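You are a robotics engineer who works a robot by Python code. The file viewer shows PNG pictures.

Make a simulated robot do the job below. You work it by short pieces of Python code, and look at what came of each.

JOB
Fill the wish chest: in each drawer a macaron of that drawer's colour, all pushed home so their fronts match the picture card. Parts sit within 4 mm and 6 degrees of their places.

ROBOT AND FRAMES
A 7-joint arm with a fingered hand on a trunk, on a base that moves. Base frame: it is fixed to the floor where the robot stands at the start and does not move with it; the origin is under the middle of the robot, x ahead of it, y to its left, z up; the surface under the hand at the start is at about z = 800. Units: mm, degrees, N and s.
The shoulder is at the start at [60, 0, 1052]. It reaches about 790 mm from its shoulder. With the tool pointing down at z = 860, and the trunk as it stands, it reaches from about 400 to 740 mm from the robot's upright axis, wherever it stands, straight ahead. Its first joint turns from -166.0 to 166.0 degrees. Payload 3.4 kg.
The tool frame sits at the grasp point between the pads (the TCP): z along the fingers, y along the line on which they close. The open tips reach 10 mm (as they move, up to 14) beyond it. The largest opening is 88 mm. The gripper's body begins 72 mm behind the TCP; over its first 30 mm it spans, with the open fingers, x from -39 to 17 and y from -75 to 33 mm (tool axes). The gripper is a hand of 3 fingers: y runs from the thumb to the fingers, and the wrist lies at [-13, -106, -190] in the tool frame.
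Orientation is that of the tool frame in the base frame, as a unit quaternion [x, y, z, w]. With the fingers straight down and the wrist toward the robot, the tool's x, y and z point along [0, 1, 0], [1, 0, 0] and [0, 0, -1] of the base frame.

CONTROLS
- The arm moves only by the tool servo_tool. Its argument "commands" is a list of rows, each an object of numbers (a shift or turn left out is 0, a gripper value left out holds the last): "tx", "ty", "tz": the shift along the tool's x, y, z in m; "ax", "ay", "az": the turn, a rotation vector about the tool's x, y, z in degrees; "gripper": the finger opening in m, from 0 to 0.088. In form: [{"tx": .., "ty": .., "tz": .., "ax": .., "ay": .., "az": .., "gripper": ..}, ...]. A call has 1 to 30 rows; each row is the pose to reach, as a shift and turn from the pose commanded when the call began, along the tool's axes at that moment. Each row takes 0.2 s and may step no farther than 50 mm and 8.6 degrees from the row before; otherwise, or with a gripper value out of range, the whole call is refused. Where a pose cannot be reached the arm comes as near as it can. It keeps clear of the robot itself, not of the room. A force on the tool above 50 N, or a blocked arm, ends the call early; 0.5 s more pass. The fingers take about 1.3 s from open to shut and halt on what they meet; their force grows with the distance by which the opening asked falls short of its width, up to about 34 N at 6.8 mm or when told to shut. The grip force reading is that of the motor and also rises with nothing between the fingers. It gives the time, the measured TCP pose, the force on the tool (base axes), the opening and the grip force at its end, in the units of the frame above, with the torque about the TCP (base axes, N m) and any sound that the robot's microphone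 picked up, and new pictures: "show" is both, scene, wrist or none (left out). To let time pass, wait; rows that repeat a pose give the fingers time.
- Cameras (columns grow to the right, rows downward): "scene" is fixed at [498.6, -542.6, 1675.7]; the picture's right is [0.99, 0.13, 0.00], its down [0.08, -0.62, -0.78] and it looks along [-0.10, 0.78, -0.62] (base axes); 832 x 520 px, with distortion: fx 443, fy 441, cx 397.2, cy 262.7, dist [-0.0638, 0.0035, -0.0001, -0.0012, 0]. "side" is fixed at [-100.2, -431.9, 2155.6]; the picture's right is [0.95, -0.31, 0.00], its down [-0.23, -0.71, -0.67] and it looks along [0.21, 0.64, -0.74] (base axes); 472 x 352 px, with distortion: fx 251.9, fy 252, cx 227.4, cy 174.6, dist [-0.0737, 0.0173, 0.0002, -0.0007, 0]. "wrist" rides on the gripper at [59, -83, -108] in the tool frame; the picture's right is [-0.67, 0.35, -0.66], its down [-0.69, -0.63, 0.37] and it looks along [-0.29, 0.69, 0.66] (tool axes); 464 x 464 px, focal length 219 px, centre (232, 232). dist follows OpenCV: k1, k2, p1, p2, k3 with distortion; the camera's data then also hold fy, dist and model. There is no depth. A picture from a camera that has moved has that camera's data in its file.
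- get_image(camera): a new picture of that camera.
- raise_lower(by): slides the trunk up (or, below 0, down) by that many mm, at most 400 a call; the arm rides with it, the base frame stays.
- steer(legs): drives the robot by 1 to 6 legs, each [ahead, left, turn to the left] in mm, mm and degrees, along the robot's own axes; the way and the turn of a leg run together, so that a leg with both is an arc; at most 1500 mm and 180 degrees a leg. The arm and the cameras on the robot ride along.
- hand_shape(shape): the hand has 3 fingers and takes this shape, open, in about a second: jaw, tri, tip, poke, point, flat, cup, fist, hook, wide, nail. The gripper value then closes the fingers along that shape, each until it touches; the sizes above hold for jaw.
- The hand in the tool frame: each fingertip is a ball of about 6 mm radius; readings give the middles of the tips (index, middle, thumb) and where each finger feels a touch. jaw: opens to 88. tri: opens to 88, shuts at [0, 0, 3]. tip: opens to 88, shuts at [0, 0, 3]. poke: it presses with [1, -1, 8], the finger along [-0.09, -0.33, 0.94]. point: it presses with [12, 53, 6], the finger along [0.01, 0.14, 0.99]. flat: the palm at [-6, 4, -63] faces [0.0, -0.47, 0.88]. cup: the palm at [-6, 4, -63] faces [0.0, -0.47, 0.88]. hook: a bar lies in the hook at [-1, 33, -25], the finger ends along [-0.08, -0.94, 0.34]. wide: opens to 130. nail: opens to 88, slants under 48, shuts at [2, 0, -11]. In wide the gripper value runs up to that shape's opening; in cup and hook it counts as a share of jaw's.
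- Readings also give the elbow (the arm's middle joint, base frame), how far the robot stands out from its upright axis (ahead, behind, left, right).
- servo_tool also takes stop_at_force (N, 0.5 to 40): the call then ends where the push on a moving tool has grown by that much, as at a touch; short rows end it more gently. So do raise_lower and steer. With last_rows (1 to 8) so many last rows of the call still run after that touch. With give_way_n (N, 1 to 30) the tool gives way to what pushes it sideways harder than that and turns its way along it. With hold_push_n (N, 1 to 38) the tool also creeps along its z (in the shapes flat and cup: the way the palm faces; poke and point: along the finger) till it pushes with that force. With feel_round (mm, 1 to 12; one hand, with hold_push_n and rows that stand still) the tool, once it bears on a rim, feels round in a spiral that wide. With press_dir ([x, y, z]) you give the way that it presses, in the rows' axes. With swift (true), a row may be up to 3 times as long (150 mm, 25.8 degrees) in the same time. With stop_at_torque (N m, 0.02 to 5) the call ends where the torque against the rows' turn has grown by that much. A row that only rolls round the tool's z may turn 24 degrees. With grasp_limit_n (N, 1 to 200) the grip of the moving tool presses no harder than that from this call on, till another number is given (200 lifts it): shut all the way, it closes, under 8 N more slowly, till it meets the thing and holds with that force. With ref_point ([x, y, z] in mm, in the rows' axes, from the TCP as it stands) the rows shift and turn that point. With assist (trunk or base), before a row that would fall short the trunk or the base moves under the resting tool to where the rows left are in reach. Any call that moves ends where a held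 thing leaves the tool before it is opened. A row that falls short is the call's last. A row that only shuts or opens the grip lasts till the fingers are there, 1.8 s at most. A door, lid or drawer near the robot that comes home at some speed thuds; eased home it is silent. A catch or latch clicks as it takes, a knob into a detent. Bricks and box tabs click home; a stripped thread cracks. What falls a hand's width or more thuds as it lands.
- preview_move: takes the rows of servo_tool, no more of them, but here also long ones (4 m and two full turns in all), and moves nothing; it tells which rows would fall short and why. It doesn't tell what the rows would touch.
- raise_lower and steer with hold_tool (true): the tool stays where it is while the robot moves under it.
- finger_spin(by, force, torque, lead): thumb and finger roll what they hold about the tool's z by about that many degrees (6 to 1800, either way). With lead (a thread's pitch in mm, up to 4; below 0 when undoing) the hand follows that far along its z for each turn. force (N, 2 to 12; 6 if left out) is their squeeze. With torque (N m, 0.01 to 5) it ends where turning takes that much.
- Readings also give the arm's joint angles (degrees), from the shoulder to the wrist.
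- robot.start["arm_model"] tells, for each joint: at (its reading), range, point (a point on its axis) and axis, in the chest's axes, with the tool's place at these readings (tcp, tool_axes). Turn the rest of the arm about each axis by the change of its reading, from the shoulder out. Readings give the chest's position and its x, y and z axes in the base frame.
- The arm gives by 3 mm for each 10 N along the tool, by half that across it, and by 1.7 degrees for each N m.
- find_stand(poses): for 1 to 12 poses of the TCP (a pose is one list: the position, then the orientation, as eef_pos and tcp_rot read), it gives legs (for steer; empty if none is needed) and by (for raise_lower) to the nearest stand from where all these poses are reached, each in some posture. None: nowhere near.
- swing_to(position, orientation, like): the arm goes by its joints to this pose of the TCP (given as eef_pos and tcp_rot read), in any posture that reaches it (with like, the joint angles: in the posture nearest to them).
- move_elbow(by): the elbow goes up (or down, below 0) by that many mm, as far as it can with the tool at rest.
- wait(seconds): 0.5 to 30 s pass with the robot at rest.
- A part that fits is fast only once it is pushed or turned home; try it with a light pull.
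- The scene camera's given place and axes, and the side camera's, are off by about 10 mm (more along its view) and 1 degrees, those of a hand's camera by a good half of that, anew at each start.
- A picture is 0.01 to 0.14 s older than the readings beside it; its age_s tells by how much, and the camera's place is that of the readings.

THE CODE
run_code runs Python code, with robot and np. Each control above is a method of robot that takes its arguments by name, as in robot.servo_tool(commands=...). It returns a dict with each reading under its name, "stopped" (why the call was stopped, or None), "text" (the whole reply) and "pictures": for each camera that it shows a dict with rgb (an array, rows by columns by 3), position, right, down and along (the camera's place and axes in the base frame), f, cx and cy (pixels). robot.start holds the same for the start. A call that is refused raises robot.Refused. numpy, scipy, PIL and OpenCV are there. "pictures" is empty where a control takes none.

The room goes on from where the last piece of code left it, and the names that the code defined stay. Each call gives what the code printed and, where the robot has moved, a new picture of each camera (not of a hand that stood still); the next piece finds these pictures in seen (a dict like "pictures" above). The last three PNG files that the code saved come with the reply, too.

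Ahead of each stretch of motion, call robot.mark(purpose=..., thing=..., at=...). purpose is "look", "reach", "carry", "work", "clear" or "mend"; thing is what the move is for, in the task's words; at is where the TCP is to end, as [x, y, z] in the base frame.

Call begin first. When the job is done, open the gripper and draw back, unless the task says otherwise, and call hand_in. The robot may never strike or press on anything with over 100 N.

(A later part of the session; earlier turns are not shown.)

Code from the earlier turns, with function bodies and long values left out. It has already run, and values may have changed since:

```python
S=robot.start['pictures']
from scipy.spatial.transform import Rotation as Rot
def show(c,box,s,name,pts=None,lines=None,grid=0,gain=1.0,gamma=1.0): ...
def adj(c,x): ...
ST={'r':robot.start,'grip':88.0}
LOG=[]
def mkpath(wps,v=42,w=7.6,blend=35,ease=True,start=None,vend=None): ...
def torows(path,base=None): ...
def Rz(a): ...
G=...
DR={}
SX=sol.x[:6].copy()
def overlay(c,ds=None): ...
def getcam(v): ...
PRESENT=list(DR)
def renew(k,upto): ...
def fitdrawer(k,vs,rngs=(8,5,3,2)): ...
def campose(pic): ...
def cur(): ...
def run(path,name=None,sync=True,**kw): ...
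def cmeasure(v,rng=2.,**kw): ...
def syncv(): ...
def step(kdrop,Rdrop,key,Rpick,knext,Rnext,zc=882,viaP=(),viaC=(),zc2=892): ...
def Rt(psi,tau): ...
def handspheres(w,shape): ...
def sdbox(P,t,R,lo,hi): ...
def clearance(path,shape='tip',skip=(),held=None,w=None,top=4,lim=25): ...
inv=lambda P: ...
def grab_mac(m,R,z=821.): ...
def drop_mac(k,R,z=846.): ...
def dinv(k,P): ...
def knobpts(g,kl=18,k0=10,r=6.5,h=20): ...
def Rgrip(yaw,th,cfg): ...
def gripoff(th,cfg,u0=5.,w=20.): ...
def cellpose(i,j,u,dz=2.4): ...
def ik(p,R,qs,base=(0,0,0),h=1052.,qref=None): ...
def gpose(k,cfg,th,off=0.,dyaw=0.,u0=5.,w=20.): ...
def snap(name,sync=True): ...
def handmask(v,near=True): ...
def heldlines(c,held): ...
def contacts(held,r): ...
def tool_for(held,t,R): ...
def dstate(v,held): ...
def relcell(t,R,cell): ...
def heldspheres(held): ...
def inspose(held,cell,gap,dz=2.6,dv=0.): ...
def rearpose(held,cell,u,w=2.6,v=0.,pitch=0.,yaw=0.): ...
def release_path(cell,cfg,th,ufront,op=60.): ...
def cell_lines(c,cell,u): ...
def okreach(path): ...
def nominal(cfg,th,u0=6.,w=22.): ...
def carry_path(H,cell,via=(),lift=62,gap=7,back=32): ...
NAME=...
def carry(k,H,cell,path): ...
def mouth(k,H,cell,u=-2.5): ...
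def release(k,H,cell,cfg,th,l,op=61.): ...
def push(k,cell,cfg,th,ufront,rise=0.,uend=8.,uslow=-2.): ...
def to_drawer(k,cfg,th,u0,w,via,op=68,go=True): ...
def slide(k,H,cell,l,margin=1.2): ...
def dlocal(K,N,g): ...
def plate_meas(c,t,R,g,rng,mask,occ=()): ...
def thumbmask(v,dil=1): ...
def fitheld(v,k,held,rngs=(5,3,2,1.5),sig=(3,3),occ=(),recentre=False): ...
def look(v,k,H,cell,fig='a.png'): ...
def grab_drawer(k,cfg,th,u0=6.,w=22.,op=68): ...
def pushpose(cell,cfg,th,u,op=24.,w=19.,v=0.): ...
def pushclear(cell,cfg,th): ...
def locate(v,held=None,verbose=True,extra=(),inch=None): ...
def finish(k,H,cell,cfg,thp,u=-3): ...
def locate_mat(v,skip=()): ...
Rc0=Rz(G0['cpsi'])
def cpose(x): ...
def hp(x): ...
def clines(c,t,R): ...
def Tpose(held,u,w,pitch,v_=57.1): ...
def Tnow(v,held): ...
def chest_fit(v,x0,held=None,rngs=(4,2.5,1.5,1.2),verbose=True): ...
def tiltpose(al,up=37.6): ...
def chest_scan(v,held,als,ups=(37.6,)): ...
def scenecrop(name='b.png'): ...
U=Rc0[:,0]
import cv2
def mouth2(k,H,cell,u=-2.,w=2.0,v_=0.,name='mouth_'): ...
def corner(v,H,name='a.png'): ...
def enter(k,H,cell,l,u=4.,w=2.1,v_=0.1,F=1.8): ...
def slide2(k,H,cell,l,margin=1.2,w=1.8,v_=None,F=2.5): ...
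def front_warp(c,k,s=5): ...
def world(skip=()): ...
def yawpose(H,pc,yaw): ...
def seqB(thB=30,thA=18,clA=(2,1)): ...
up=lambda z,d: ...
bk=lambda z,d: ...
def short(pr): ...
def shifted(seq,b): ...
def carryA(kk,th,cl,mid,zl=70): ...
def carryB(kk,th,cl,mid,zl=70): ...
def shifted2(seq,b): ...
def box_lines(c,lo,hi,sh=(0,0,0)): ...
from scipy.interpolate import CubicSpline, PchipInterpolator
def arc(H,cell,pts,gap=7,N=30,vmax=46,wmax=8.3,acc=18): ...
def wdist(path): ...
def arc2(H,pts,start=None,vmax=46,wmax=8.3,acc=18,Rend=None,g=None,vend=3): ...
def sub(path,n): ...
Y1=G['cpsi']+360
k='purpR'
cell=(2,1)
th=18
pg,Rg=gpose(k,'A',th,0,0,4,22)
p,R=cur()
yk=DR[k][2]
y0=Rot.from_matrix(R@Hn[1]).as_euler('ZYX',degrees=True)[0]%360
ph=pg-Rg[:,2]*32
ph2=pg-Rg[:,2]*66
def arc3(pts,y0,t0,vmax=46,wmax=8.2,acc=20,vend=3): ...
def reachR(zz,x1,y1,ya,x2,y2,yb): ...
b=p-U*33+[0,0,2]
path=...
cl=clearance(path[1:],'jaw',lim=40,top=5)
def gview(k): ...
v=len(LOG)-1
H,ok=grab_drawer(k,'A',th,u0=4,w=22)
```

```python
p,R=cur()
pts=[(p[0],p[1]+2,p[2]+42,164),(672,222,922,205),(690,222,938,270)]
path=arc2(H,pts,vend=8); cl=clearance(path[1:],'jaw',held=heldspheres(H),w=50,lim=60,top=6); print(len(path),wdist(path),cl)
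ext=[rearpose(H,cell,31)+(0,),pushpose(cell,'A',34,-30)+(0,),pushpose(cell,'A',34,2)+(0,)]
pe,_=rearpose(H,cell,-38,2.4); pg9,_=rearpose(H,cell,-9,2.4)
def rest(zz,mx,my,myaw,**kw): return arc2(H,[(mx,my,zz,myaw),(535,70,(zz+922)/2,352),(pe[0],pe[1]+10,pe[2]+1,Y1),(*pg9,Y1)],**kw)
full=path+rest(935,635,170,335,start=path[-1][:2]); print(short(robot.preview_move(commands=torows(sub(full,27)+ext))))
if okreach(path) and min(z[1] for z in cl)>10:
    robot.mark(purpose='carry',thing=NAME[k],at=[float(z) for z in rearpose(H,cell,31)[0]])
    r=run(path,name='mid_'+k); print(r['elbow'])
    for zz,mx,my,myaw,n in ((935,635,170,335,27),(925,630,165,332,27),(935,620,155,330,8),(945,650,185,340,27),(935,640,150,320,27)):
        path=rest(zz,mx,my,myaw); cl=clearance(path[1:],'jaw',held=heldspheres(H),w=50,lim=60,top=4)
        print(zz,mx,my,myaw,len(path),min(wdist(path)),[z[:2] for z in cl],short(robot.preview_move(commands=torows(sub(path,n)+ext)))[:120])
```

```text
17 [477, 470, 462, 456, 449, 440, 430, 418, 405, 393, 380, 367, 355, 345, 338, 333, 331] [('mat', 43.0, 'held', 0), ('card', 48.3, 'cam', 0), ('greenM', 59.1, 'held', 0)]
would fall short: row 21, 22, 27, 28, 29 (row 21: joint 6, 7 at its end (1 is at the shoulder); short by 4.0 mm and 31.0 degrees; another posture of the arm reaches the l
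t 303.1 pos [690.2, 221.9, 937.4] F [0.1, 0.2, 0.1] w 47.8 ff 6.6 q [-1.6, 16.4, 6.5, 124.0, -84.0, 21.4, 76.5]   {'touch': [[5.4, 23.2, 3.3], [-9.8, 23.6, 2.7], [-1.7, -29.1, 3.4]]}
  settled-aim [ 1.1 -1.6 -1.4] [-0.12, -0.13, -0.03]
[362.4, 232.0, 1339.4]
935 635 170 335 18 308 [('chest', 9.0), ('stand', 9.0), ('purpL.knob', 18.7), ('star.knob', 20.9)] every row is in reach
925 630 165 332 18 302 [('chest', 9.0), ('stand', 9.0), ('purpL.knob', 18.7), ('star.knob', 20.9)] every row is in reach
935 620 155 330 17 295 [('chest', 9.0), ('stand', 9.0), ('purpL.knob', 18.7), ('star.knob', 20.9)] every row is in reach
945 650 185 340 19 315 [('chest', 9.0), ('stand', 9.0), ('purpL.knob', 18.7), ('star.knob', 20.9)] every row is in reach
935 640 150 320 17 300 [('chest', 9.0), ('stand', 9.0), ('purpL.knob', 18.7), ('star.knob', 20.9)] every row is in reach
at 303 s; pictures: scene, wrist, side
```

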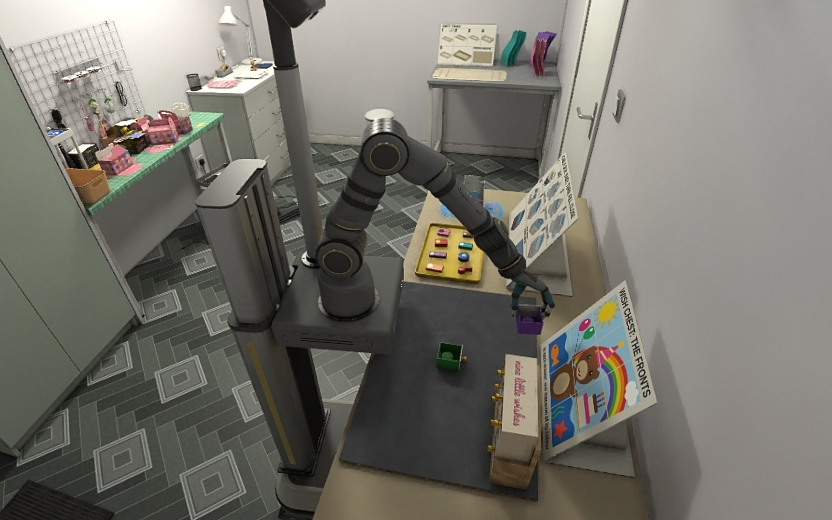

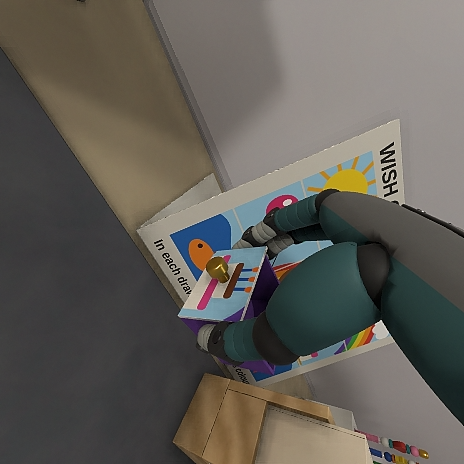

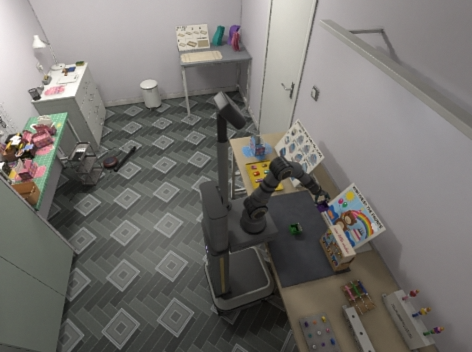

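```python
pe,_=rearpose(H,cell,-42,2.4); pg9,_=rearpose(H,cell,-9,3.5)
path=arc2(H,[(635,170,935,335),(532,72,928,352),(pe[0],pe[1]+10,pe[2]+2,Y1),(*pg9,Y1)],vmax=40,wmax=7,acc=14)
res=carry(k,H,cell,path)
if res: H,l=res; corner(len(LOG)-1,H,'b.png'); print(ST['r']['elbow'])
```

```text
21 [('chest', 9.0, 'held', 19), ('stand', 9.0, 'held', 19), ('purpL.knob', 17.6, 'held', 18), ('star.knob', 22.0, 'held', 19)]
t 307.9 pos [546.1, -86.5, 922.1] F [0.5, 0.3, -1.0] w 46.1 ff 6.8 q [65.9, 43.6, 7.0, 83.0, -149.9, -79.1, 16.6]   {'touch': [[5.1, 23.1, 3.0], [-9.8, 22.7, 3.3], [0.9, -28.8, 2.4]]}
  settled-aim [-1.7  0.1  1.1] [0.24, 0.29, -0.11]
  locate: n chest 7 all 24 med 0.07 dp [0.14, -0.26, -0.59, -0.01, 0.0, -0.01] scores [23, 23, 23, 23, 23, 23]
  held: change [0.64, -0.51, -0.14, -0.39, 1.59, 0.03] sd [0.17, 0.15, 0.12, 0.26, 0.16, 0.22] sd rear v 0.19 n 34 med 0.12
  tips [[4.9, 29.4, 17.0], [18.1, 30.7, 22.2], [10.2, -30.2, 19.8]]
  rear-bottom centre in cell (u,v,w) [-10.58, -0.92, 2.31] front [-66.18, -0.84, 4.16] yaw,pitch,roll [-0.08, 1.9, -0.19]
[342.9, 40.4, 1261.9]
at 308 s; pictures: scene, wrist, side, a.png, b.png
```

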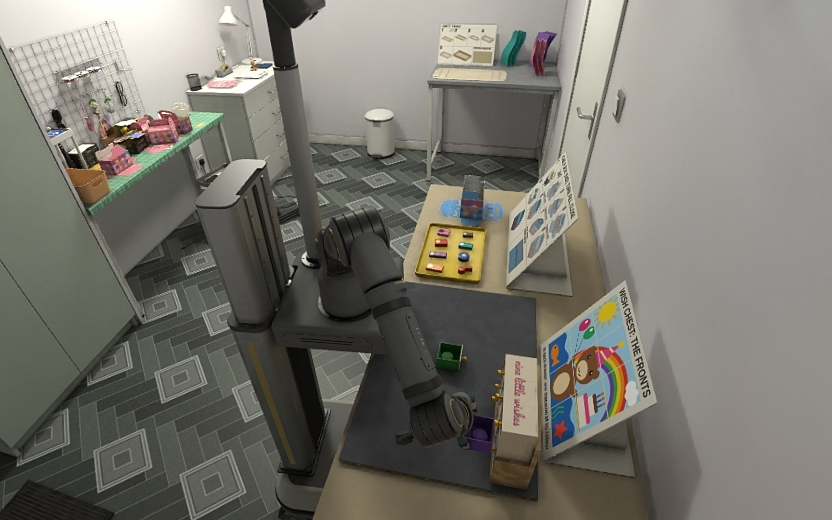

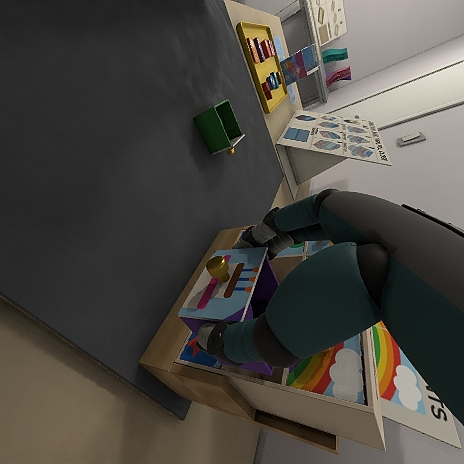

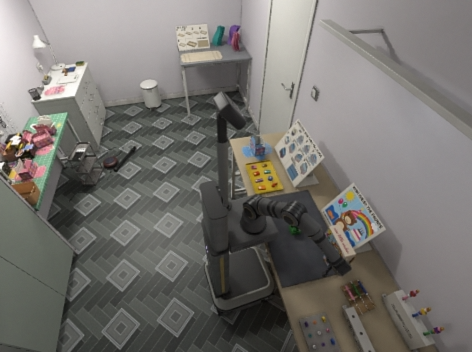

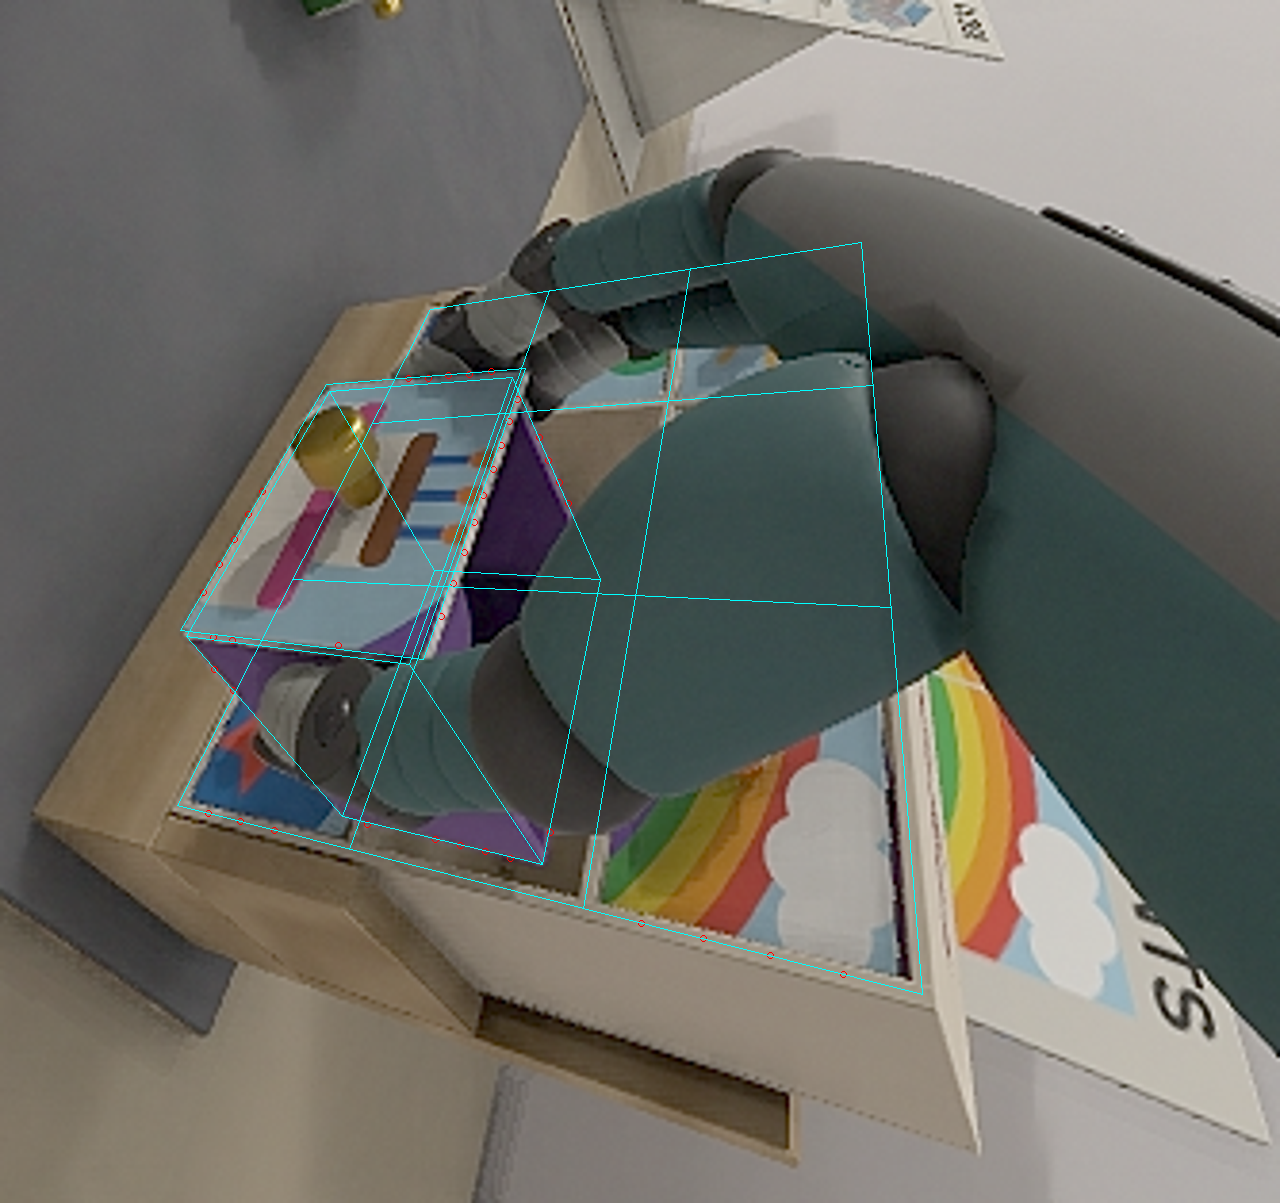

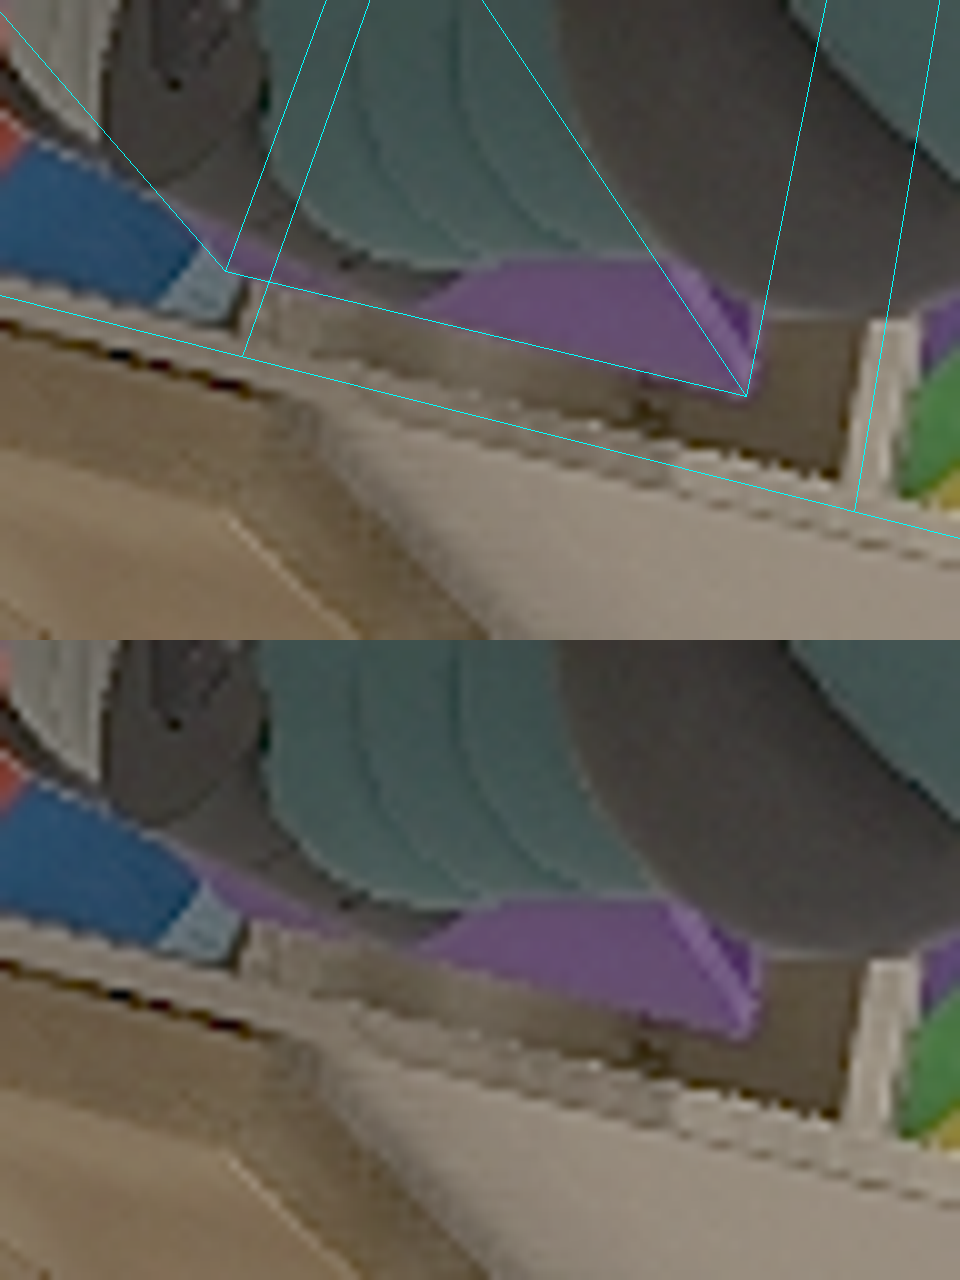

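```python
print(short(robot.preview_move(commands=torows([rearpose(H,cell,-3)+(0,)]+ext))))
H,l=mouth2(k,H,cell,u=-3.,w=2.2)
```

```text
every row is in reach
t 309.8 pos [552.2, -85.4, 920.9] F [-0.2, -0.2, 0.1] w 46.1 ff 7.2 q [66.1, 44.1, 7.5, 83.1, -148.8, -78.2, 15.1]   {'touch': [[5.2, 22.6, 3.2], [-10.0, 22.4, 2.9], [-0.2, -29.0, 1.4]]}
  settled-aim [ 1.3  1.5 -0.6] [-0.1, -0.1, 0.17]
  locate: n chest 8 all 26 med 0.07 dp [-0.93, -0.73, -0.37, 0.0, 0.01, 0.02] scores [24, 24, 24, 24, 24, 24]
  held: change [-0.01, -0.03, -0.02, 0.14, 0.11, 0.17] sd [0.19, 0.14, 0.13, 0.28, 0.19, 0.21] sd rear v 0.22 n 33 med 0.1
  tips [[5.0, 29.4, 16.9], [18.2, 30.7, 22.2], [10.2, -30.1, 19.9]]
  rear-bottom centre in cell (u,v,w) [-2.73, 1.13, 1.18] front [-58.36, 0.77, 1.2] yaw,pitch,roll [0.36, 0.02, 0.05]
at 310 s; pictures: scene, wrist, side, a.png
```

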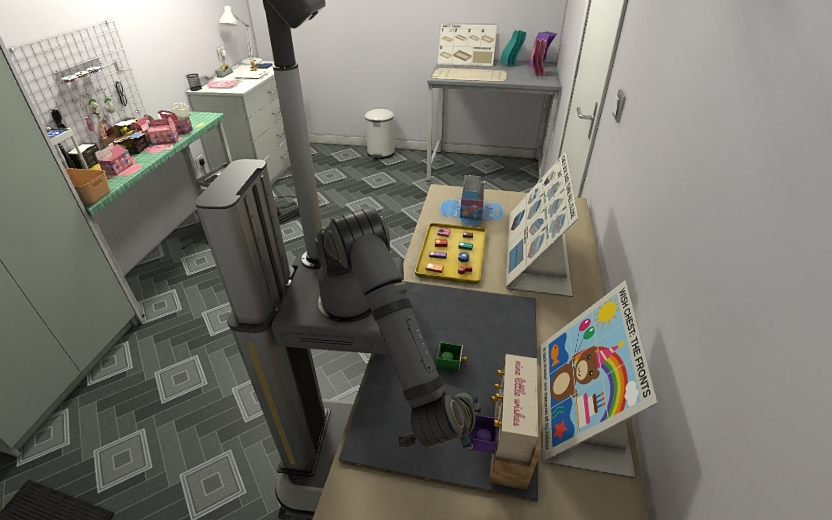

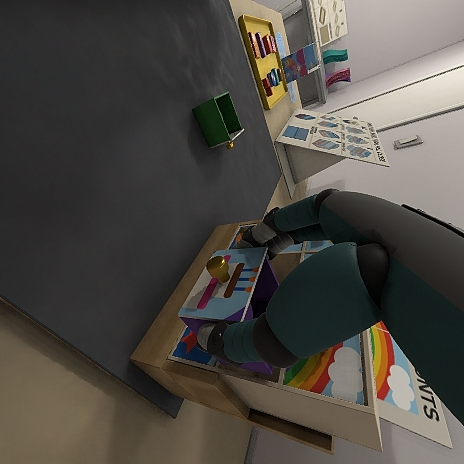

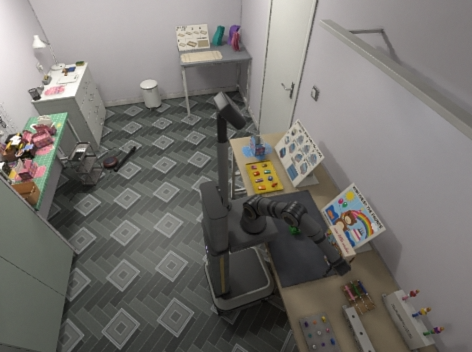

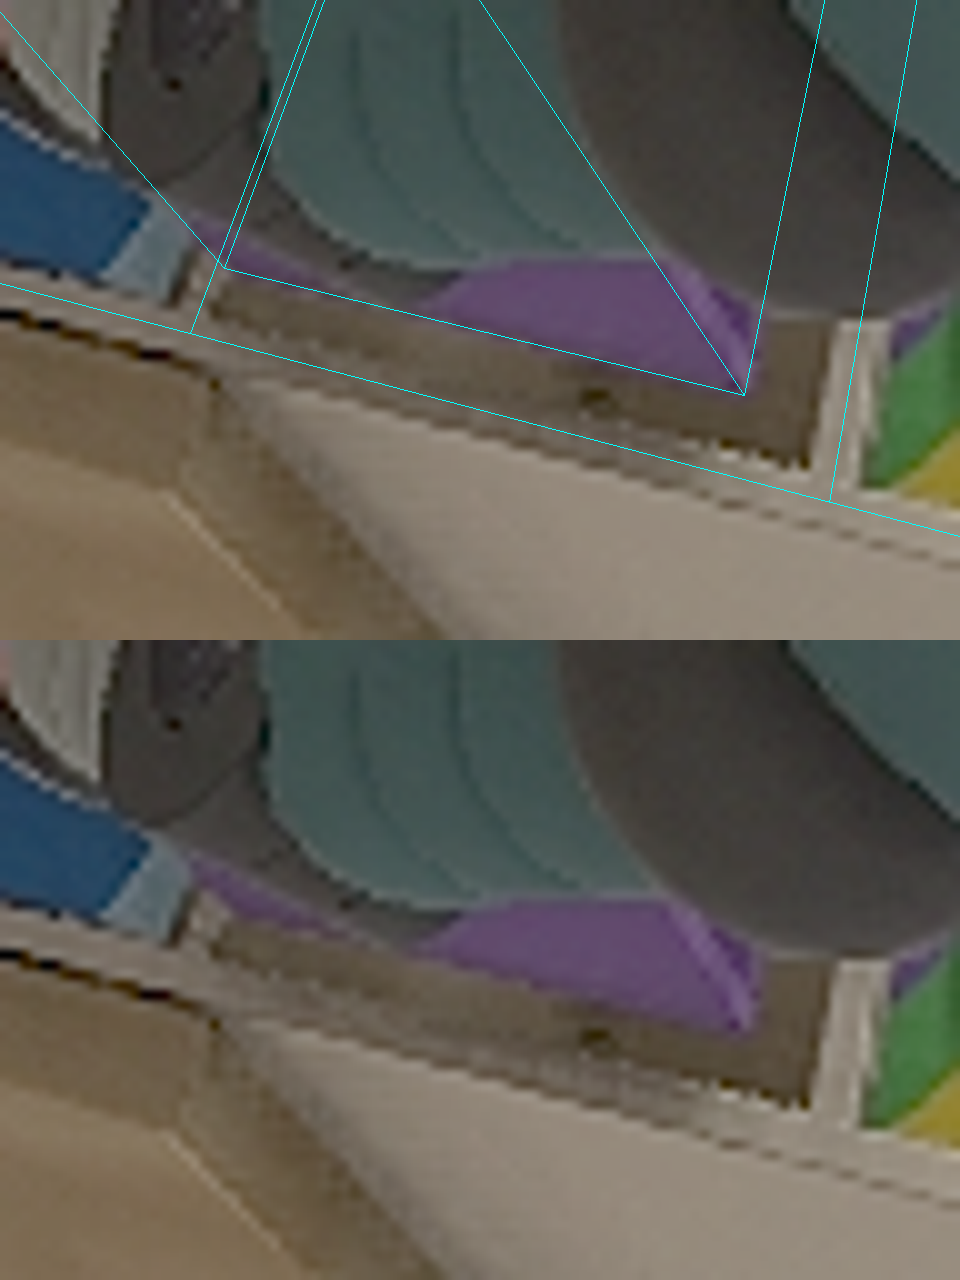

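```python
def slide3(k,H,cell,l,margin=1.2,w=2.2,v_=0.,F=2.5):
    depth=min(G['D']-(contacts(H,ST['r'])[:,0].max()+6+margin),35)
    pa,Ra=rearpose(H,cell,min(l[0]+1.2,-1.2),w,v_); pb,Rb=rearpose(H,cell,depth,w-.3,v_-.1)
    path=mkpath([dict(p=pa,R=Ra,v=1.6)])+mkpath([dict(p=pb,R=Rb,v=5)],start=(pa,Ra)); print('  depth',round(depth,1),len(path),clearance(path,'jaw',w=44))
    r=run(path,name='in_'+k,stop_at_force=F); v=len(LOG)-1
    locate(v,H); syncv(); l=relcell(*dstate(v,H),cell); c=getcam(v); show(c,(100,160,400,460),3.6,'b.png',gamma=.6,lines=heldlines(c,H)+overlay(c,[])); return r,l
r,l=slide3(k,H,cell,l)
for th_ in (26,30,34,38): pushclear(cell,'A',th_)
```

```text
depth 30.2 9 [('pinkL.knob', 0.3, 'middle', 8), ('chest', 1.9, 'middle', 8), ('stand', 15.7, 'middle', 8), ('purpL.knob', 21.5, 'thumb', 8)]
t 312.3 pos [585.4, -89.5, 920.9] F [0.4, 0.1, 0.3] w 48.3 ff 6.7 q [62.7, 48.0, 7.5, 75.9, -147.9, -79.1, 19.2]   {'touch': [[5.1, 23.3, 2.5], [-10.2, 23.2, 3.4], [0.8, -29.2, 3.3]]}
  settled-aim [-1.   0.2  0.5] [0.08, 0.19, -0.2]
  locate: n chest 9 all 28 med 0.07 dp [-0.01, -0.37, -0.13, -0.02, -0.0, -0.01] scores [27, 27, 27, 27, 27, 27]
  rear-bottom centre in cell (u,v,w) [29.12, -0.55, 2.08] front [-26.5, -0.35, 2.27] yaw,pitch,roll [-0.21, 0.19, 0.04]
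(2, 1) A 26 {'chest:thumb': -1.0, 'chest:middle': -2.0, 'chest:index': 10.0, 'chest:body': 13.0, 'stand:thumb': 11.0, 'stand:middle': 14.0, 'pinkL.knob:middle': 11.0}
(2, 1) A 30 {'chest:thumb': -1.0, 'chest:middle': -2.0, 'chest:index': 10.0, 'stand:thumb': 11.0, 'stand:middle': 14.0, 'stand:index': 14.0, 'pinkL.knob:middle': 12.0}
(2, 1) A 34 {'chest:thumb': -1.0, 'chest:middle': -2.0, 'chest:index': 9.0, 'stand:thumb': 11.0, 'stand:middle': 14.0, 'stand:index': 14.0, 'pinkL.knob:middle': 13.0}
(2, 1) A 38 {'chest:thumb': -0.0, 'chest:middle': -2.0, 'chest:index': 9.0, 'stand:thumb': 10.0, 'stand:index': 13.0, 'pinkL.knob:middle': 14.0}
at 312 s; pictures: scene, wrist, side, b.png
```

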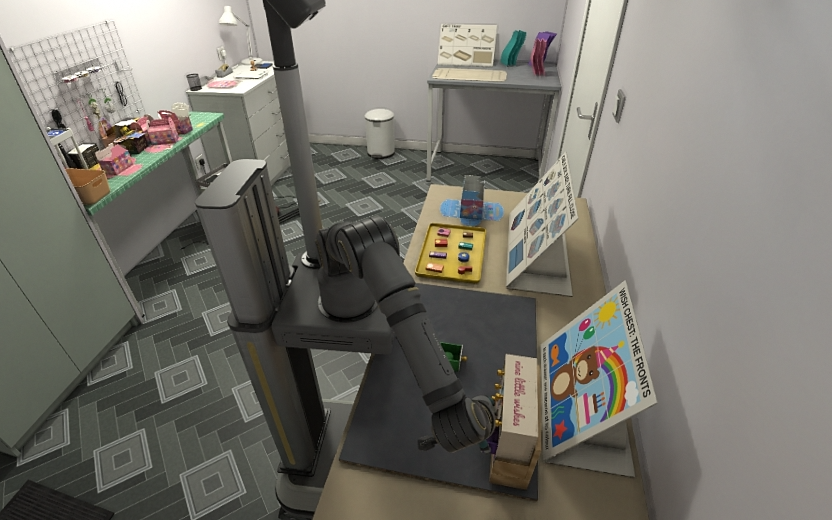

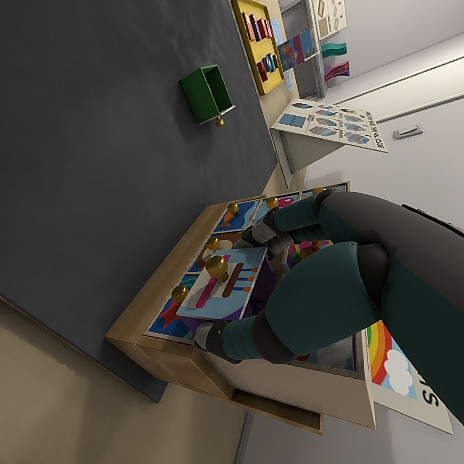

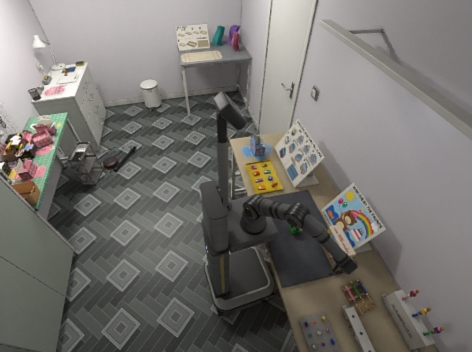

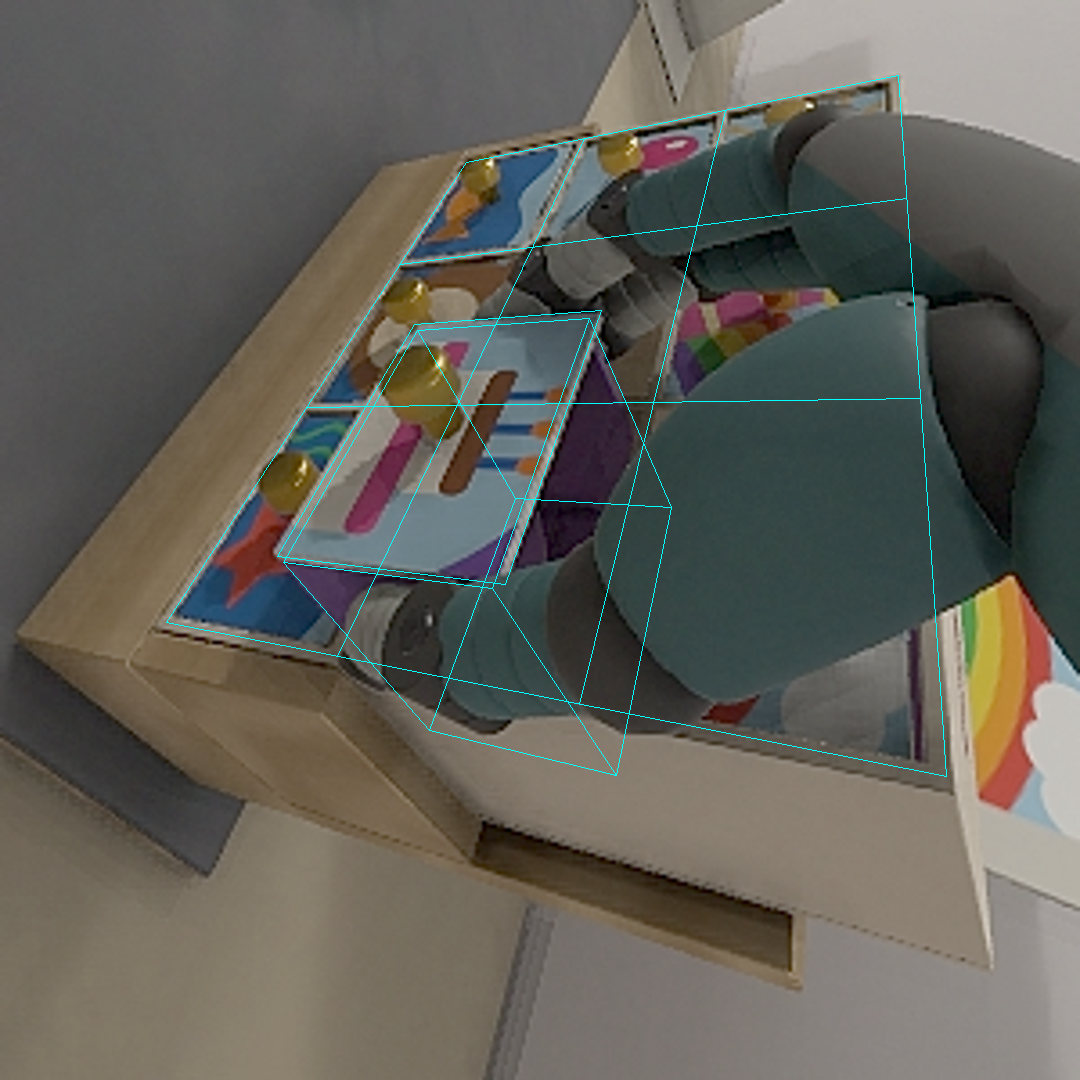

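```python
def release2(k,H,cell,th,l,op=59.,extra=-.8):
    p,R=cur(); ufront=l[0]-G['D']; V=Rz(G['cpsi'])[:,1]
    dv=(cellpose(*cell,0,0)-p)@V+extra; p1=p+V*dv-U*2; far=9 if l[0]<31 else 7
    p0,R0=pushpose(cell,'A',th,ufront-far)
    path=[(p+V*dv*.3,R,op),(p+V*dv-U*.7,R,op),(p1,R,op)]
    g=ST['grip']; ST['grip']=op; path+=mkpath([dict(p=p0,R=R0,v=14)],start=(p1,R)); ST['grip']=g
    path+=[(p0,R0,24.)]
    print('  shift',round(dv,1),clearance(path[1:],'jaw'))
    if not okreach(path+[pushpose(cell,'A',th,4)+(24,)]): return None
    robot.mark(purpose='work',thing=NAME[k],at=[float(z) for z in pushpose(cell,'A',th,1)[0]])
    r=run(path,name='rel_'+k); v=len(LOG)-1
    locate(v,extra=[(cellpose(*cell,ufront,0),Rz(G['cpsi']),np.array([-15,-29,-6.]),np.array([40,29,43.]))]); syncv(); c=getcam(v)
    show(c,(80,160,400,464),3.5,'a.png',gamma=.6,lines=cell_lines(c,cell,ufront)); return r
r=release2(k,H,cell,31,l)
```

```text
shift -3.3 [('pinkL.knob', 0.5, 'middle', 0), ('chest', 3.6, 'middle', 0), ('stand', 16.7, 'middle', 0), ('purpL.knob', 24.5, 'middle', 0)]
t 316.0 pos [555.7, -89.2, 915.7] F [0.7, -0.6, -0.5] w 24.9 ff 0.0 q [69.2, 47.5, 9.3, 80.5, -147.8, -81.4, 0.4]   {}
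  settled-aim [ 1.4 -0.1 -0.5] [-0.16, -0.07, 0.11]
  locate: n chest 11 all 28 med 0.06 dp [-0.99, 0.85, 0.25, 0.0, 0.01, 0.02] scores [26, 26, 26, 26, 26, 26]
at 316 s; pictures: scene, wrist, side, a.png
```

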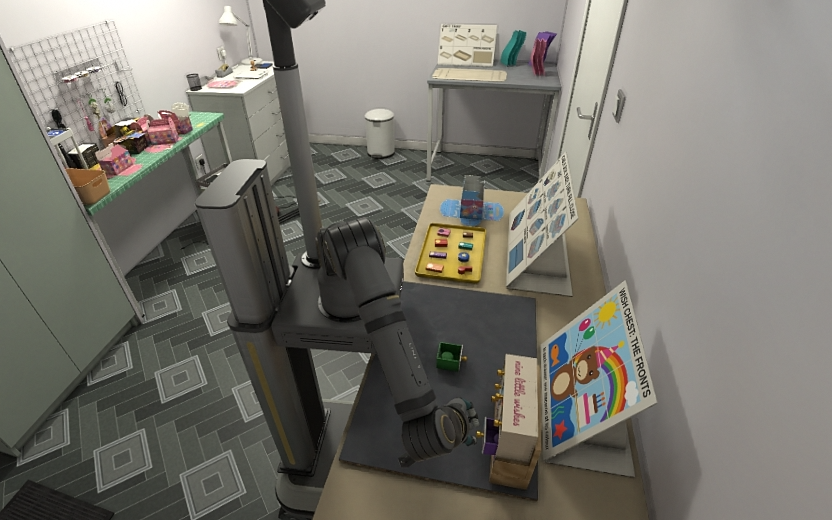

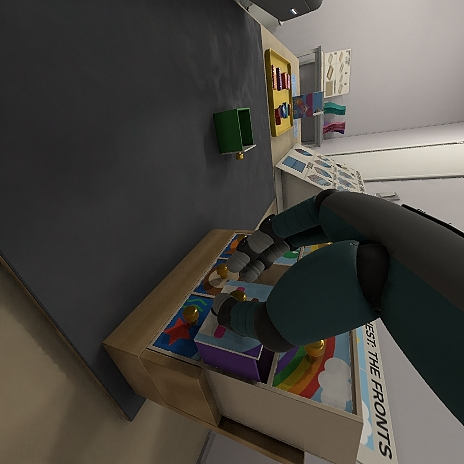

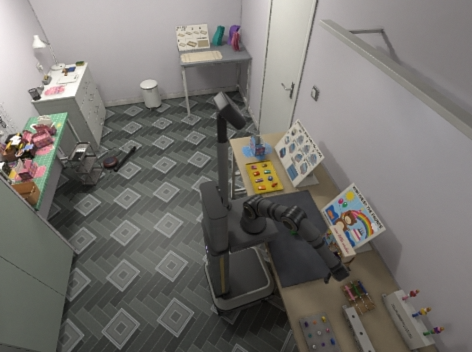

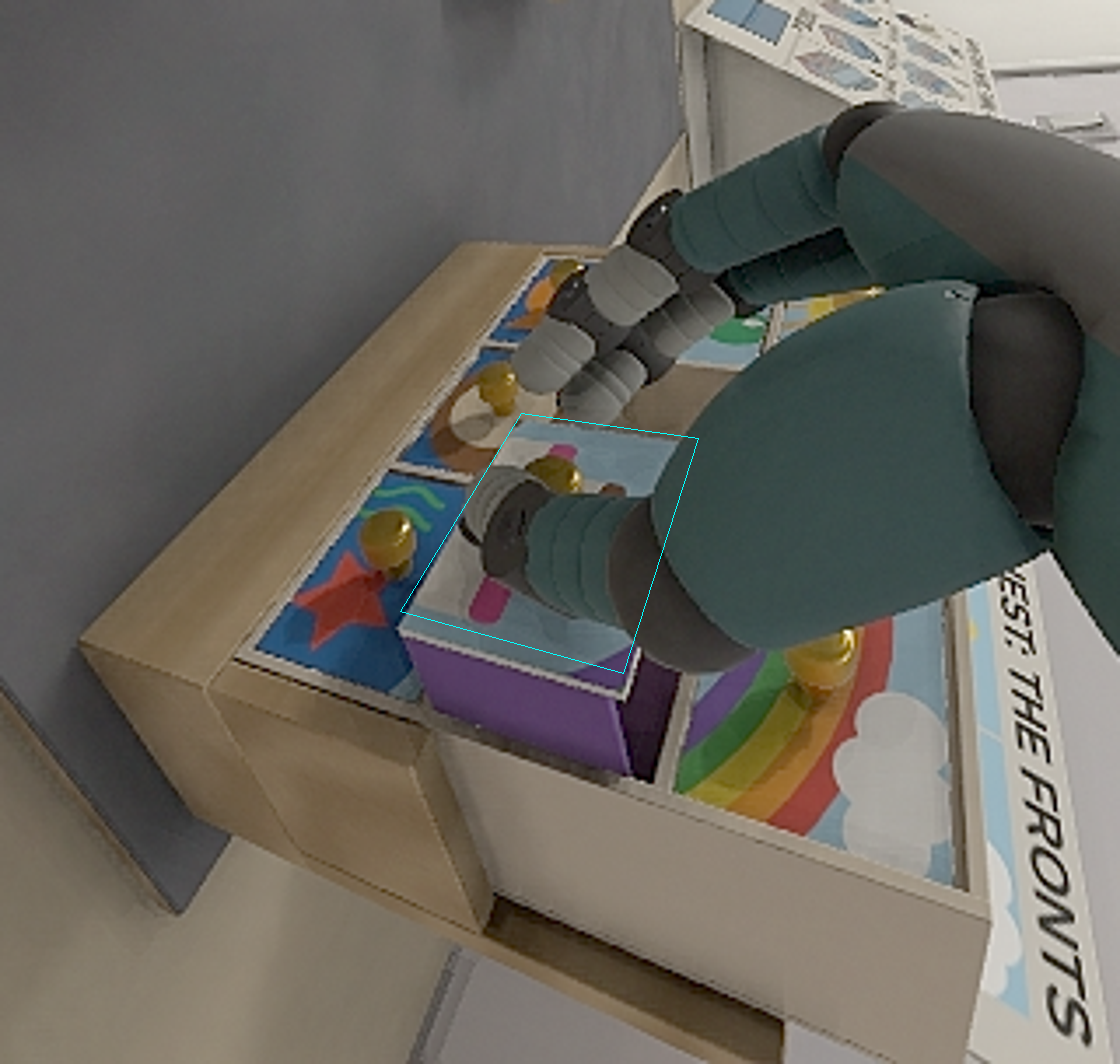

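```python
def chestshift():
    s0=adj(S['scene'],SX); s2=robot.get_image(camera='scene')['pictures']['scene']
    g0=cv2.cvtColor(s0['rgb'],cv2.COLOR_RGB2GRAY).astype(np.float32); g2=cv2.cvtColor(s2['rgb'],cv2.COLOR_RGB2GRAY).astype(np.float32)
    for nm,(x0,y0,x1,y1) in {'far':(509,350,534,385),'near':(505,405,530,445)}.items():
        M=np.eye(2,3,dtype=np.float32); M[0,2]=x0; M[1,2]=y0
        cc,M=cv2.findTransformECC(g0[y0:y1,x0:x1],g2,M,cv2.MOTION_TRANSLATION,(3,100,1e-6),None,1); print('  chest shift px',nm,round(cc,3),(M[:,2]-[x0,y0]).round(2).tolist())
chestshift()
r,tp_=push(k,cell,'A',31,l[0]-G['D'],rise=0); print(r['stopped']); chestshift(); scenecrop('b.png')
```

```text
chest shift px far 0.99 [0.28, 0.04]
  chest shift px near 0.992 [0.36, 0.09]
t 318.9 pos [592.0, -94.5, 916.6] F [-1.9, 0.5, 0.1] w 23.5 ff 0.1 q [65.1, 52.3, 9.2, 71.7, -146.8, -82.8, 4.9] STOP stopped in row 12: the force on the tool changed by as much as was asked; the commanded pose now lies on the row's line, as far along as the tool got {'touch': [None, [-12.2, 16.4, 10.2], None]}
  settled-aim [-7.2 -0.3  0.2] [-0.15, -0.14, 0.3]
  locate: n chest 15 all 33 med 0.1 dp [0.95, 0.35, -0.32, 0.05, 0.03, 0.01] scores [29, 28, 29, 29, 29, 29]
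  tips in cell [[-16.4, 15.0, 14.2], [-4.0, 17.0, 20.6], [-5.9, -18.9, 17.1]]
stopped in row 12: the force on the tool changed by as much as was asked; the commanded pose now lies on the row's line, as far along as the tool got
  chest shift px far 0.99 [0.29, 0.05]
  chest shift px near 0.992 [0.38, 0.08]
at 319 s; pictures: scene, wrist, side, a.png, b.png
```

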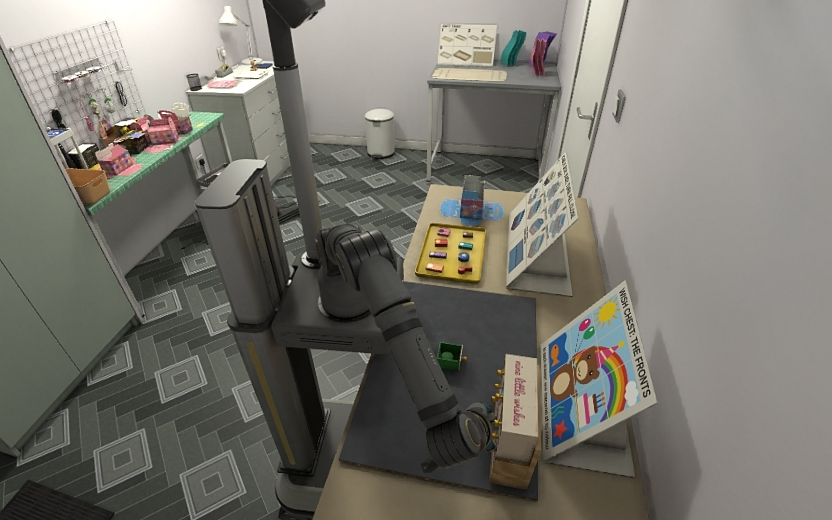

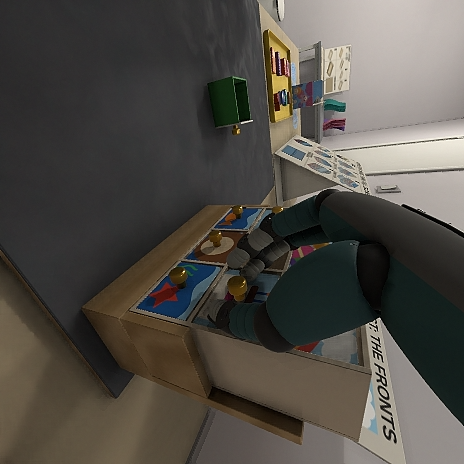

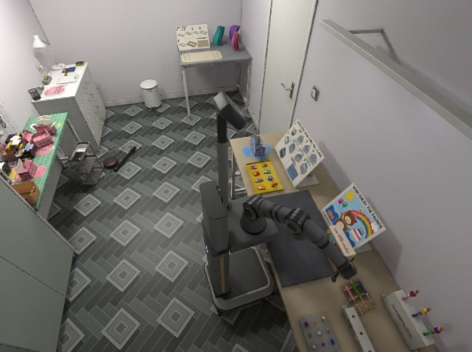

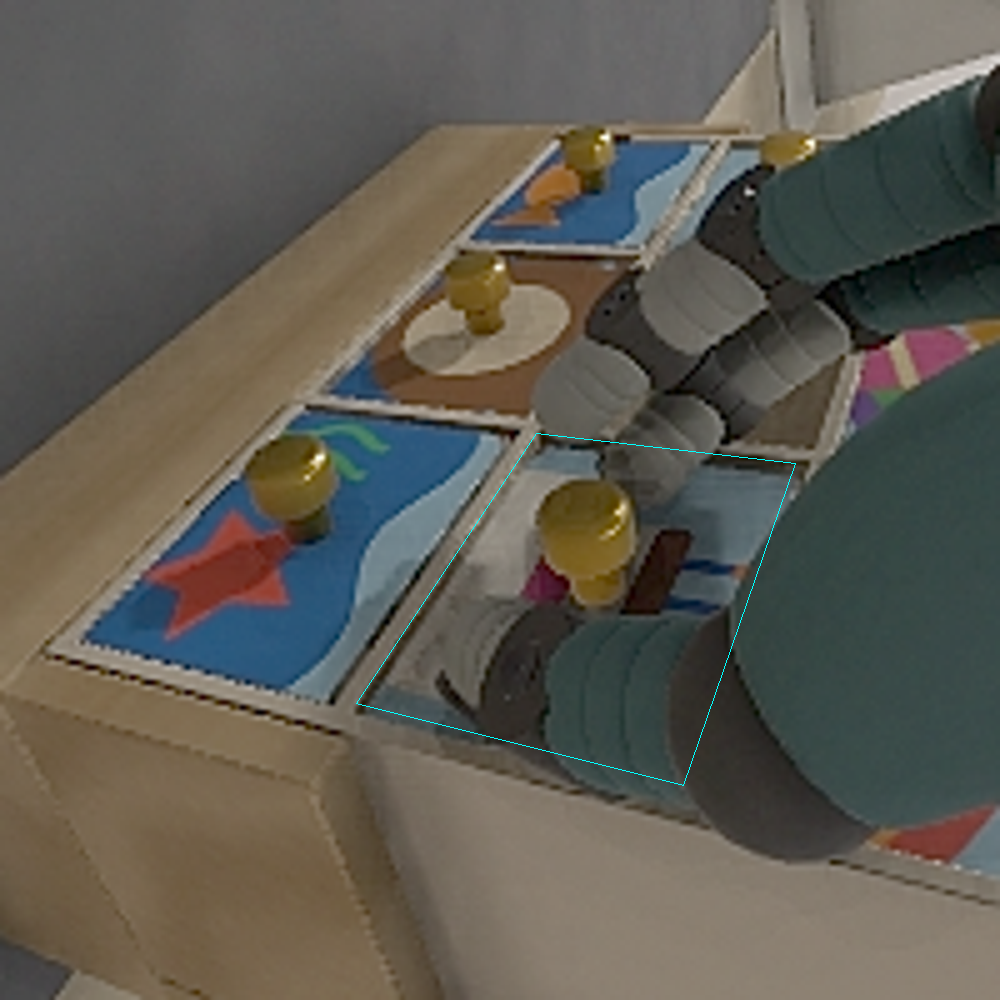

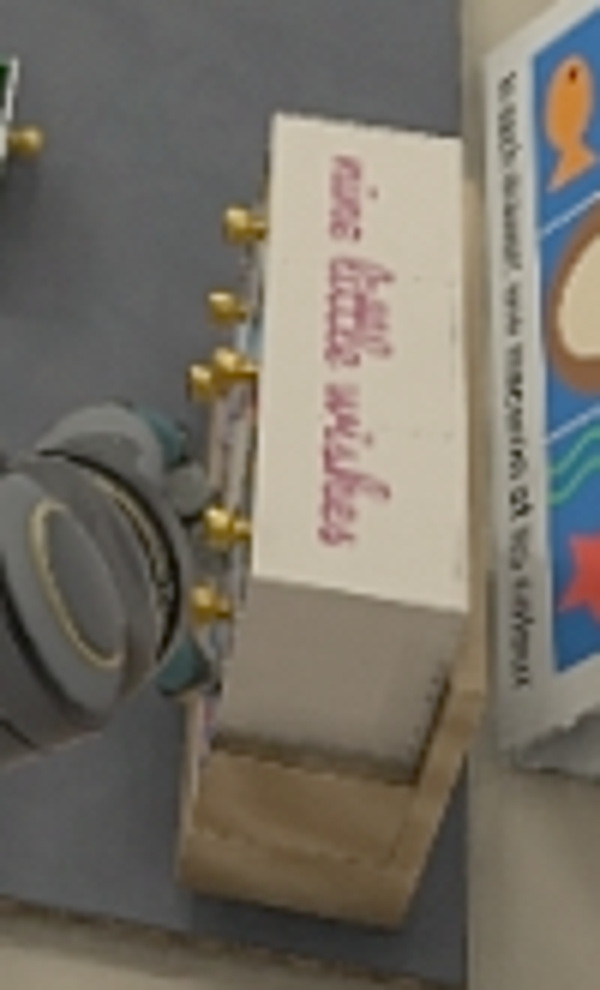

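```python
k='greenM'; cell=(1,1); th=28; Hn=nominal('A',th,4,22); pg,Rg=gpose(k,'A',th,0,0,4,22); p,R=cur(); yk=DR[k][2]
y0=Rot.from_matrix(R@Hn[1]).as_euler('ZYX',degrees=True)[0]%360; print(y0,p,pg)
ph=pg-Rg[:,2]*32; ph2=pg-Rg[:,2]*66; b=p-U*35+[0,0,2]
def reachG(zz,x1,y1,ya,ta,x2,y2,yb,tb,**kw):
    return arc3([(*b,y0+360,30,24),(b[0]+10,60,(zz+920)/2,345,17,30),(x1,y1,zz,ya,ta,50),(x2,y2,zz-8,yb,tb,68),(*ph2,yk+12,26,68),(*ph,yk,th,68)],y0+360,31,**{'wmax':8.35,**kw})
for a in ((940,640,155,300,8,625,190,228,16),(950,655,160,295,6,635,195,230,14),(935,630,150,305,10,615,185,235,18),(930,650,165,300,18,640,200,240,18),(960,620,140,300,4,610,180,230,12)):
    path=reachG(*a); cl=clearance(path[1:],'jaw',lim=40,top=5)
    print(a,len(path),min(wdist(path)),[z[:3] for z in cl],short(robot.preview_move(commands=torows(sub(path,28)+[(pg,Rg,68)])))[:150])
```

```text
4.739304094860567 [592.5 -96.  915.5] [529.8 161.1 830.7]
(940, 640, 155, 300, 8, 625, 190, 228, 16) 28 278 [('greenM', 11.5, 'thumb'), ('pinkR.knob', 21.0, 'middle'), ('purpR.knob', 21.9, 'thumb'), ('greenN.knob', 29.2, 'middle'), ('greenM.knob', 32.4, 'index')] would fall short: row 20, 21, 22, 23, 24, 25 (row 20: joint 2, 7 at its end (1 is at the shoulder); short by 3.0 mm and 5.0 degrees; another posture o
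(950, 655, 160, 295, 6, 635, 195, 230, 14) 28 293 [('greenM', 11.5, 'thumb'), ('pinkR.knob', 21.8, 'middle'), ('purpR.knob', 22.0, 'thumb'), ('greenN.knob', 28.1, 'middle'), ('greenM.knob', 32.4, 'index')] would fall short: row 20, 21, 22, 23, 24, 25 (row 20: the arm would meet the robot's body; short by 6.0 mm and 7.0 degrees; another posture of the arm
(935, 630, 150, 305, 10, 615, 185, 235, 18) 28 266 [('greenM', 11.5, 'thumb'), ('pinkR.knob', 20.7, 'middle'), ('purpR.knob', 21.9, 'thumb'), ('greenN.knob', 29.6, 'middle'), ('greenM.knob', 32.4, 'index')] would fall short: row 25 (row 25: joint 4 at its end (1 is at the shoulder); short by 12.0 mm and 292.0 degrees; another posture of the arm reaches th
(930, 650, 165, 300, 18, 640, 200, 240, 18) 28 281 [('greenM', 11.5, 'thumb'), ('pinkR.knob', 20.6, 'middle'), ('purpR.knob', 21.9, 'thumb'), ('greenN.knob', 29.5, 'middle'), ('greenM.knob', 32.4, 'index')] would fall short: row 25 (row 25: joint 4 at its end (1 is at the shoulder); short by 13.0 mm and 291.0 degrees; another posture of the arm reaches th
(960, 620, 140, 300, 4, 610, 180, 230, 12) 28 265 [('greenM', 11.5, 'thumb'), ('purpR.knob', 22.0, 'thumb'), ('pinkR.knob', 22.9, 'middle'), ('greenN.knob', 27.0, 'middle'), ('purpL.knob', 32.3, 'thumb')] would fall short: row 20, 21, 22, 23, 24, 25, 26 (row 20: joint 2, 7 at its end (1 is at the shoulder); short by 3.0 mm and 5.0 degrees; another postu
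at 319 s; pictures: scene, wrist, side
```

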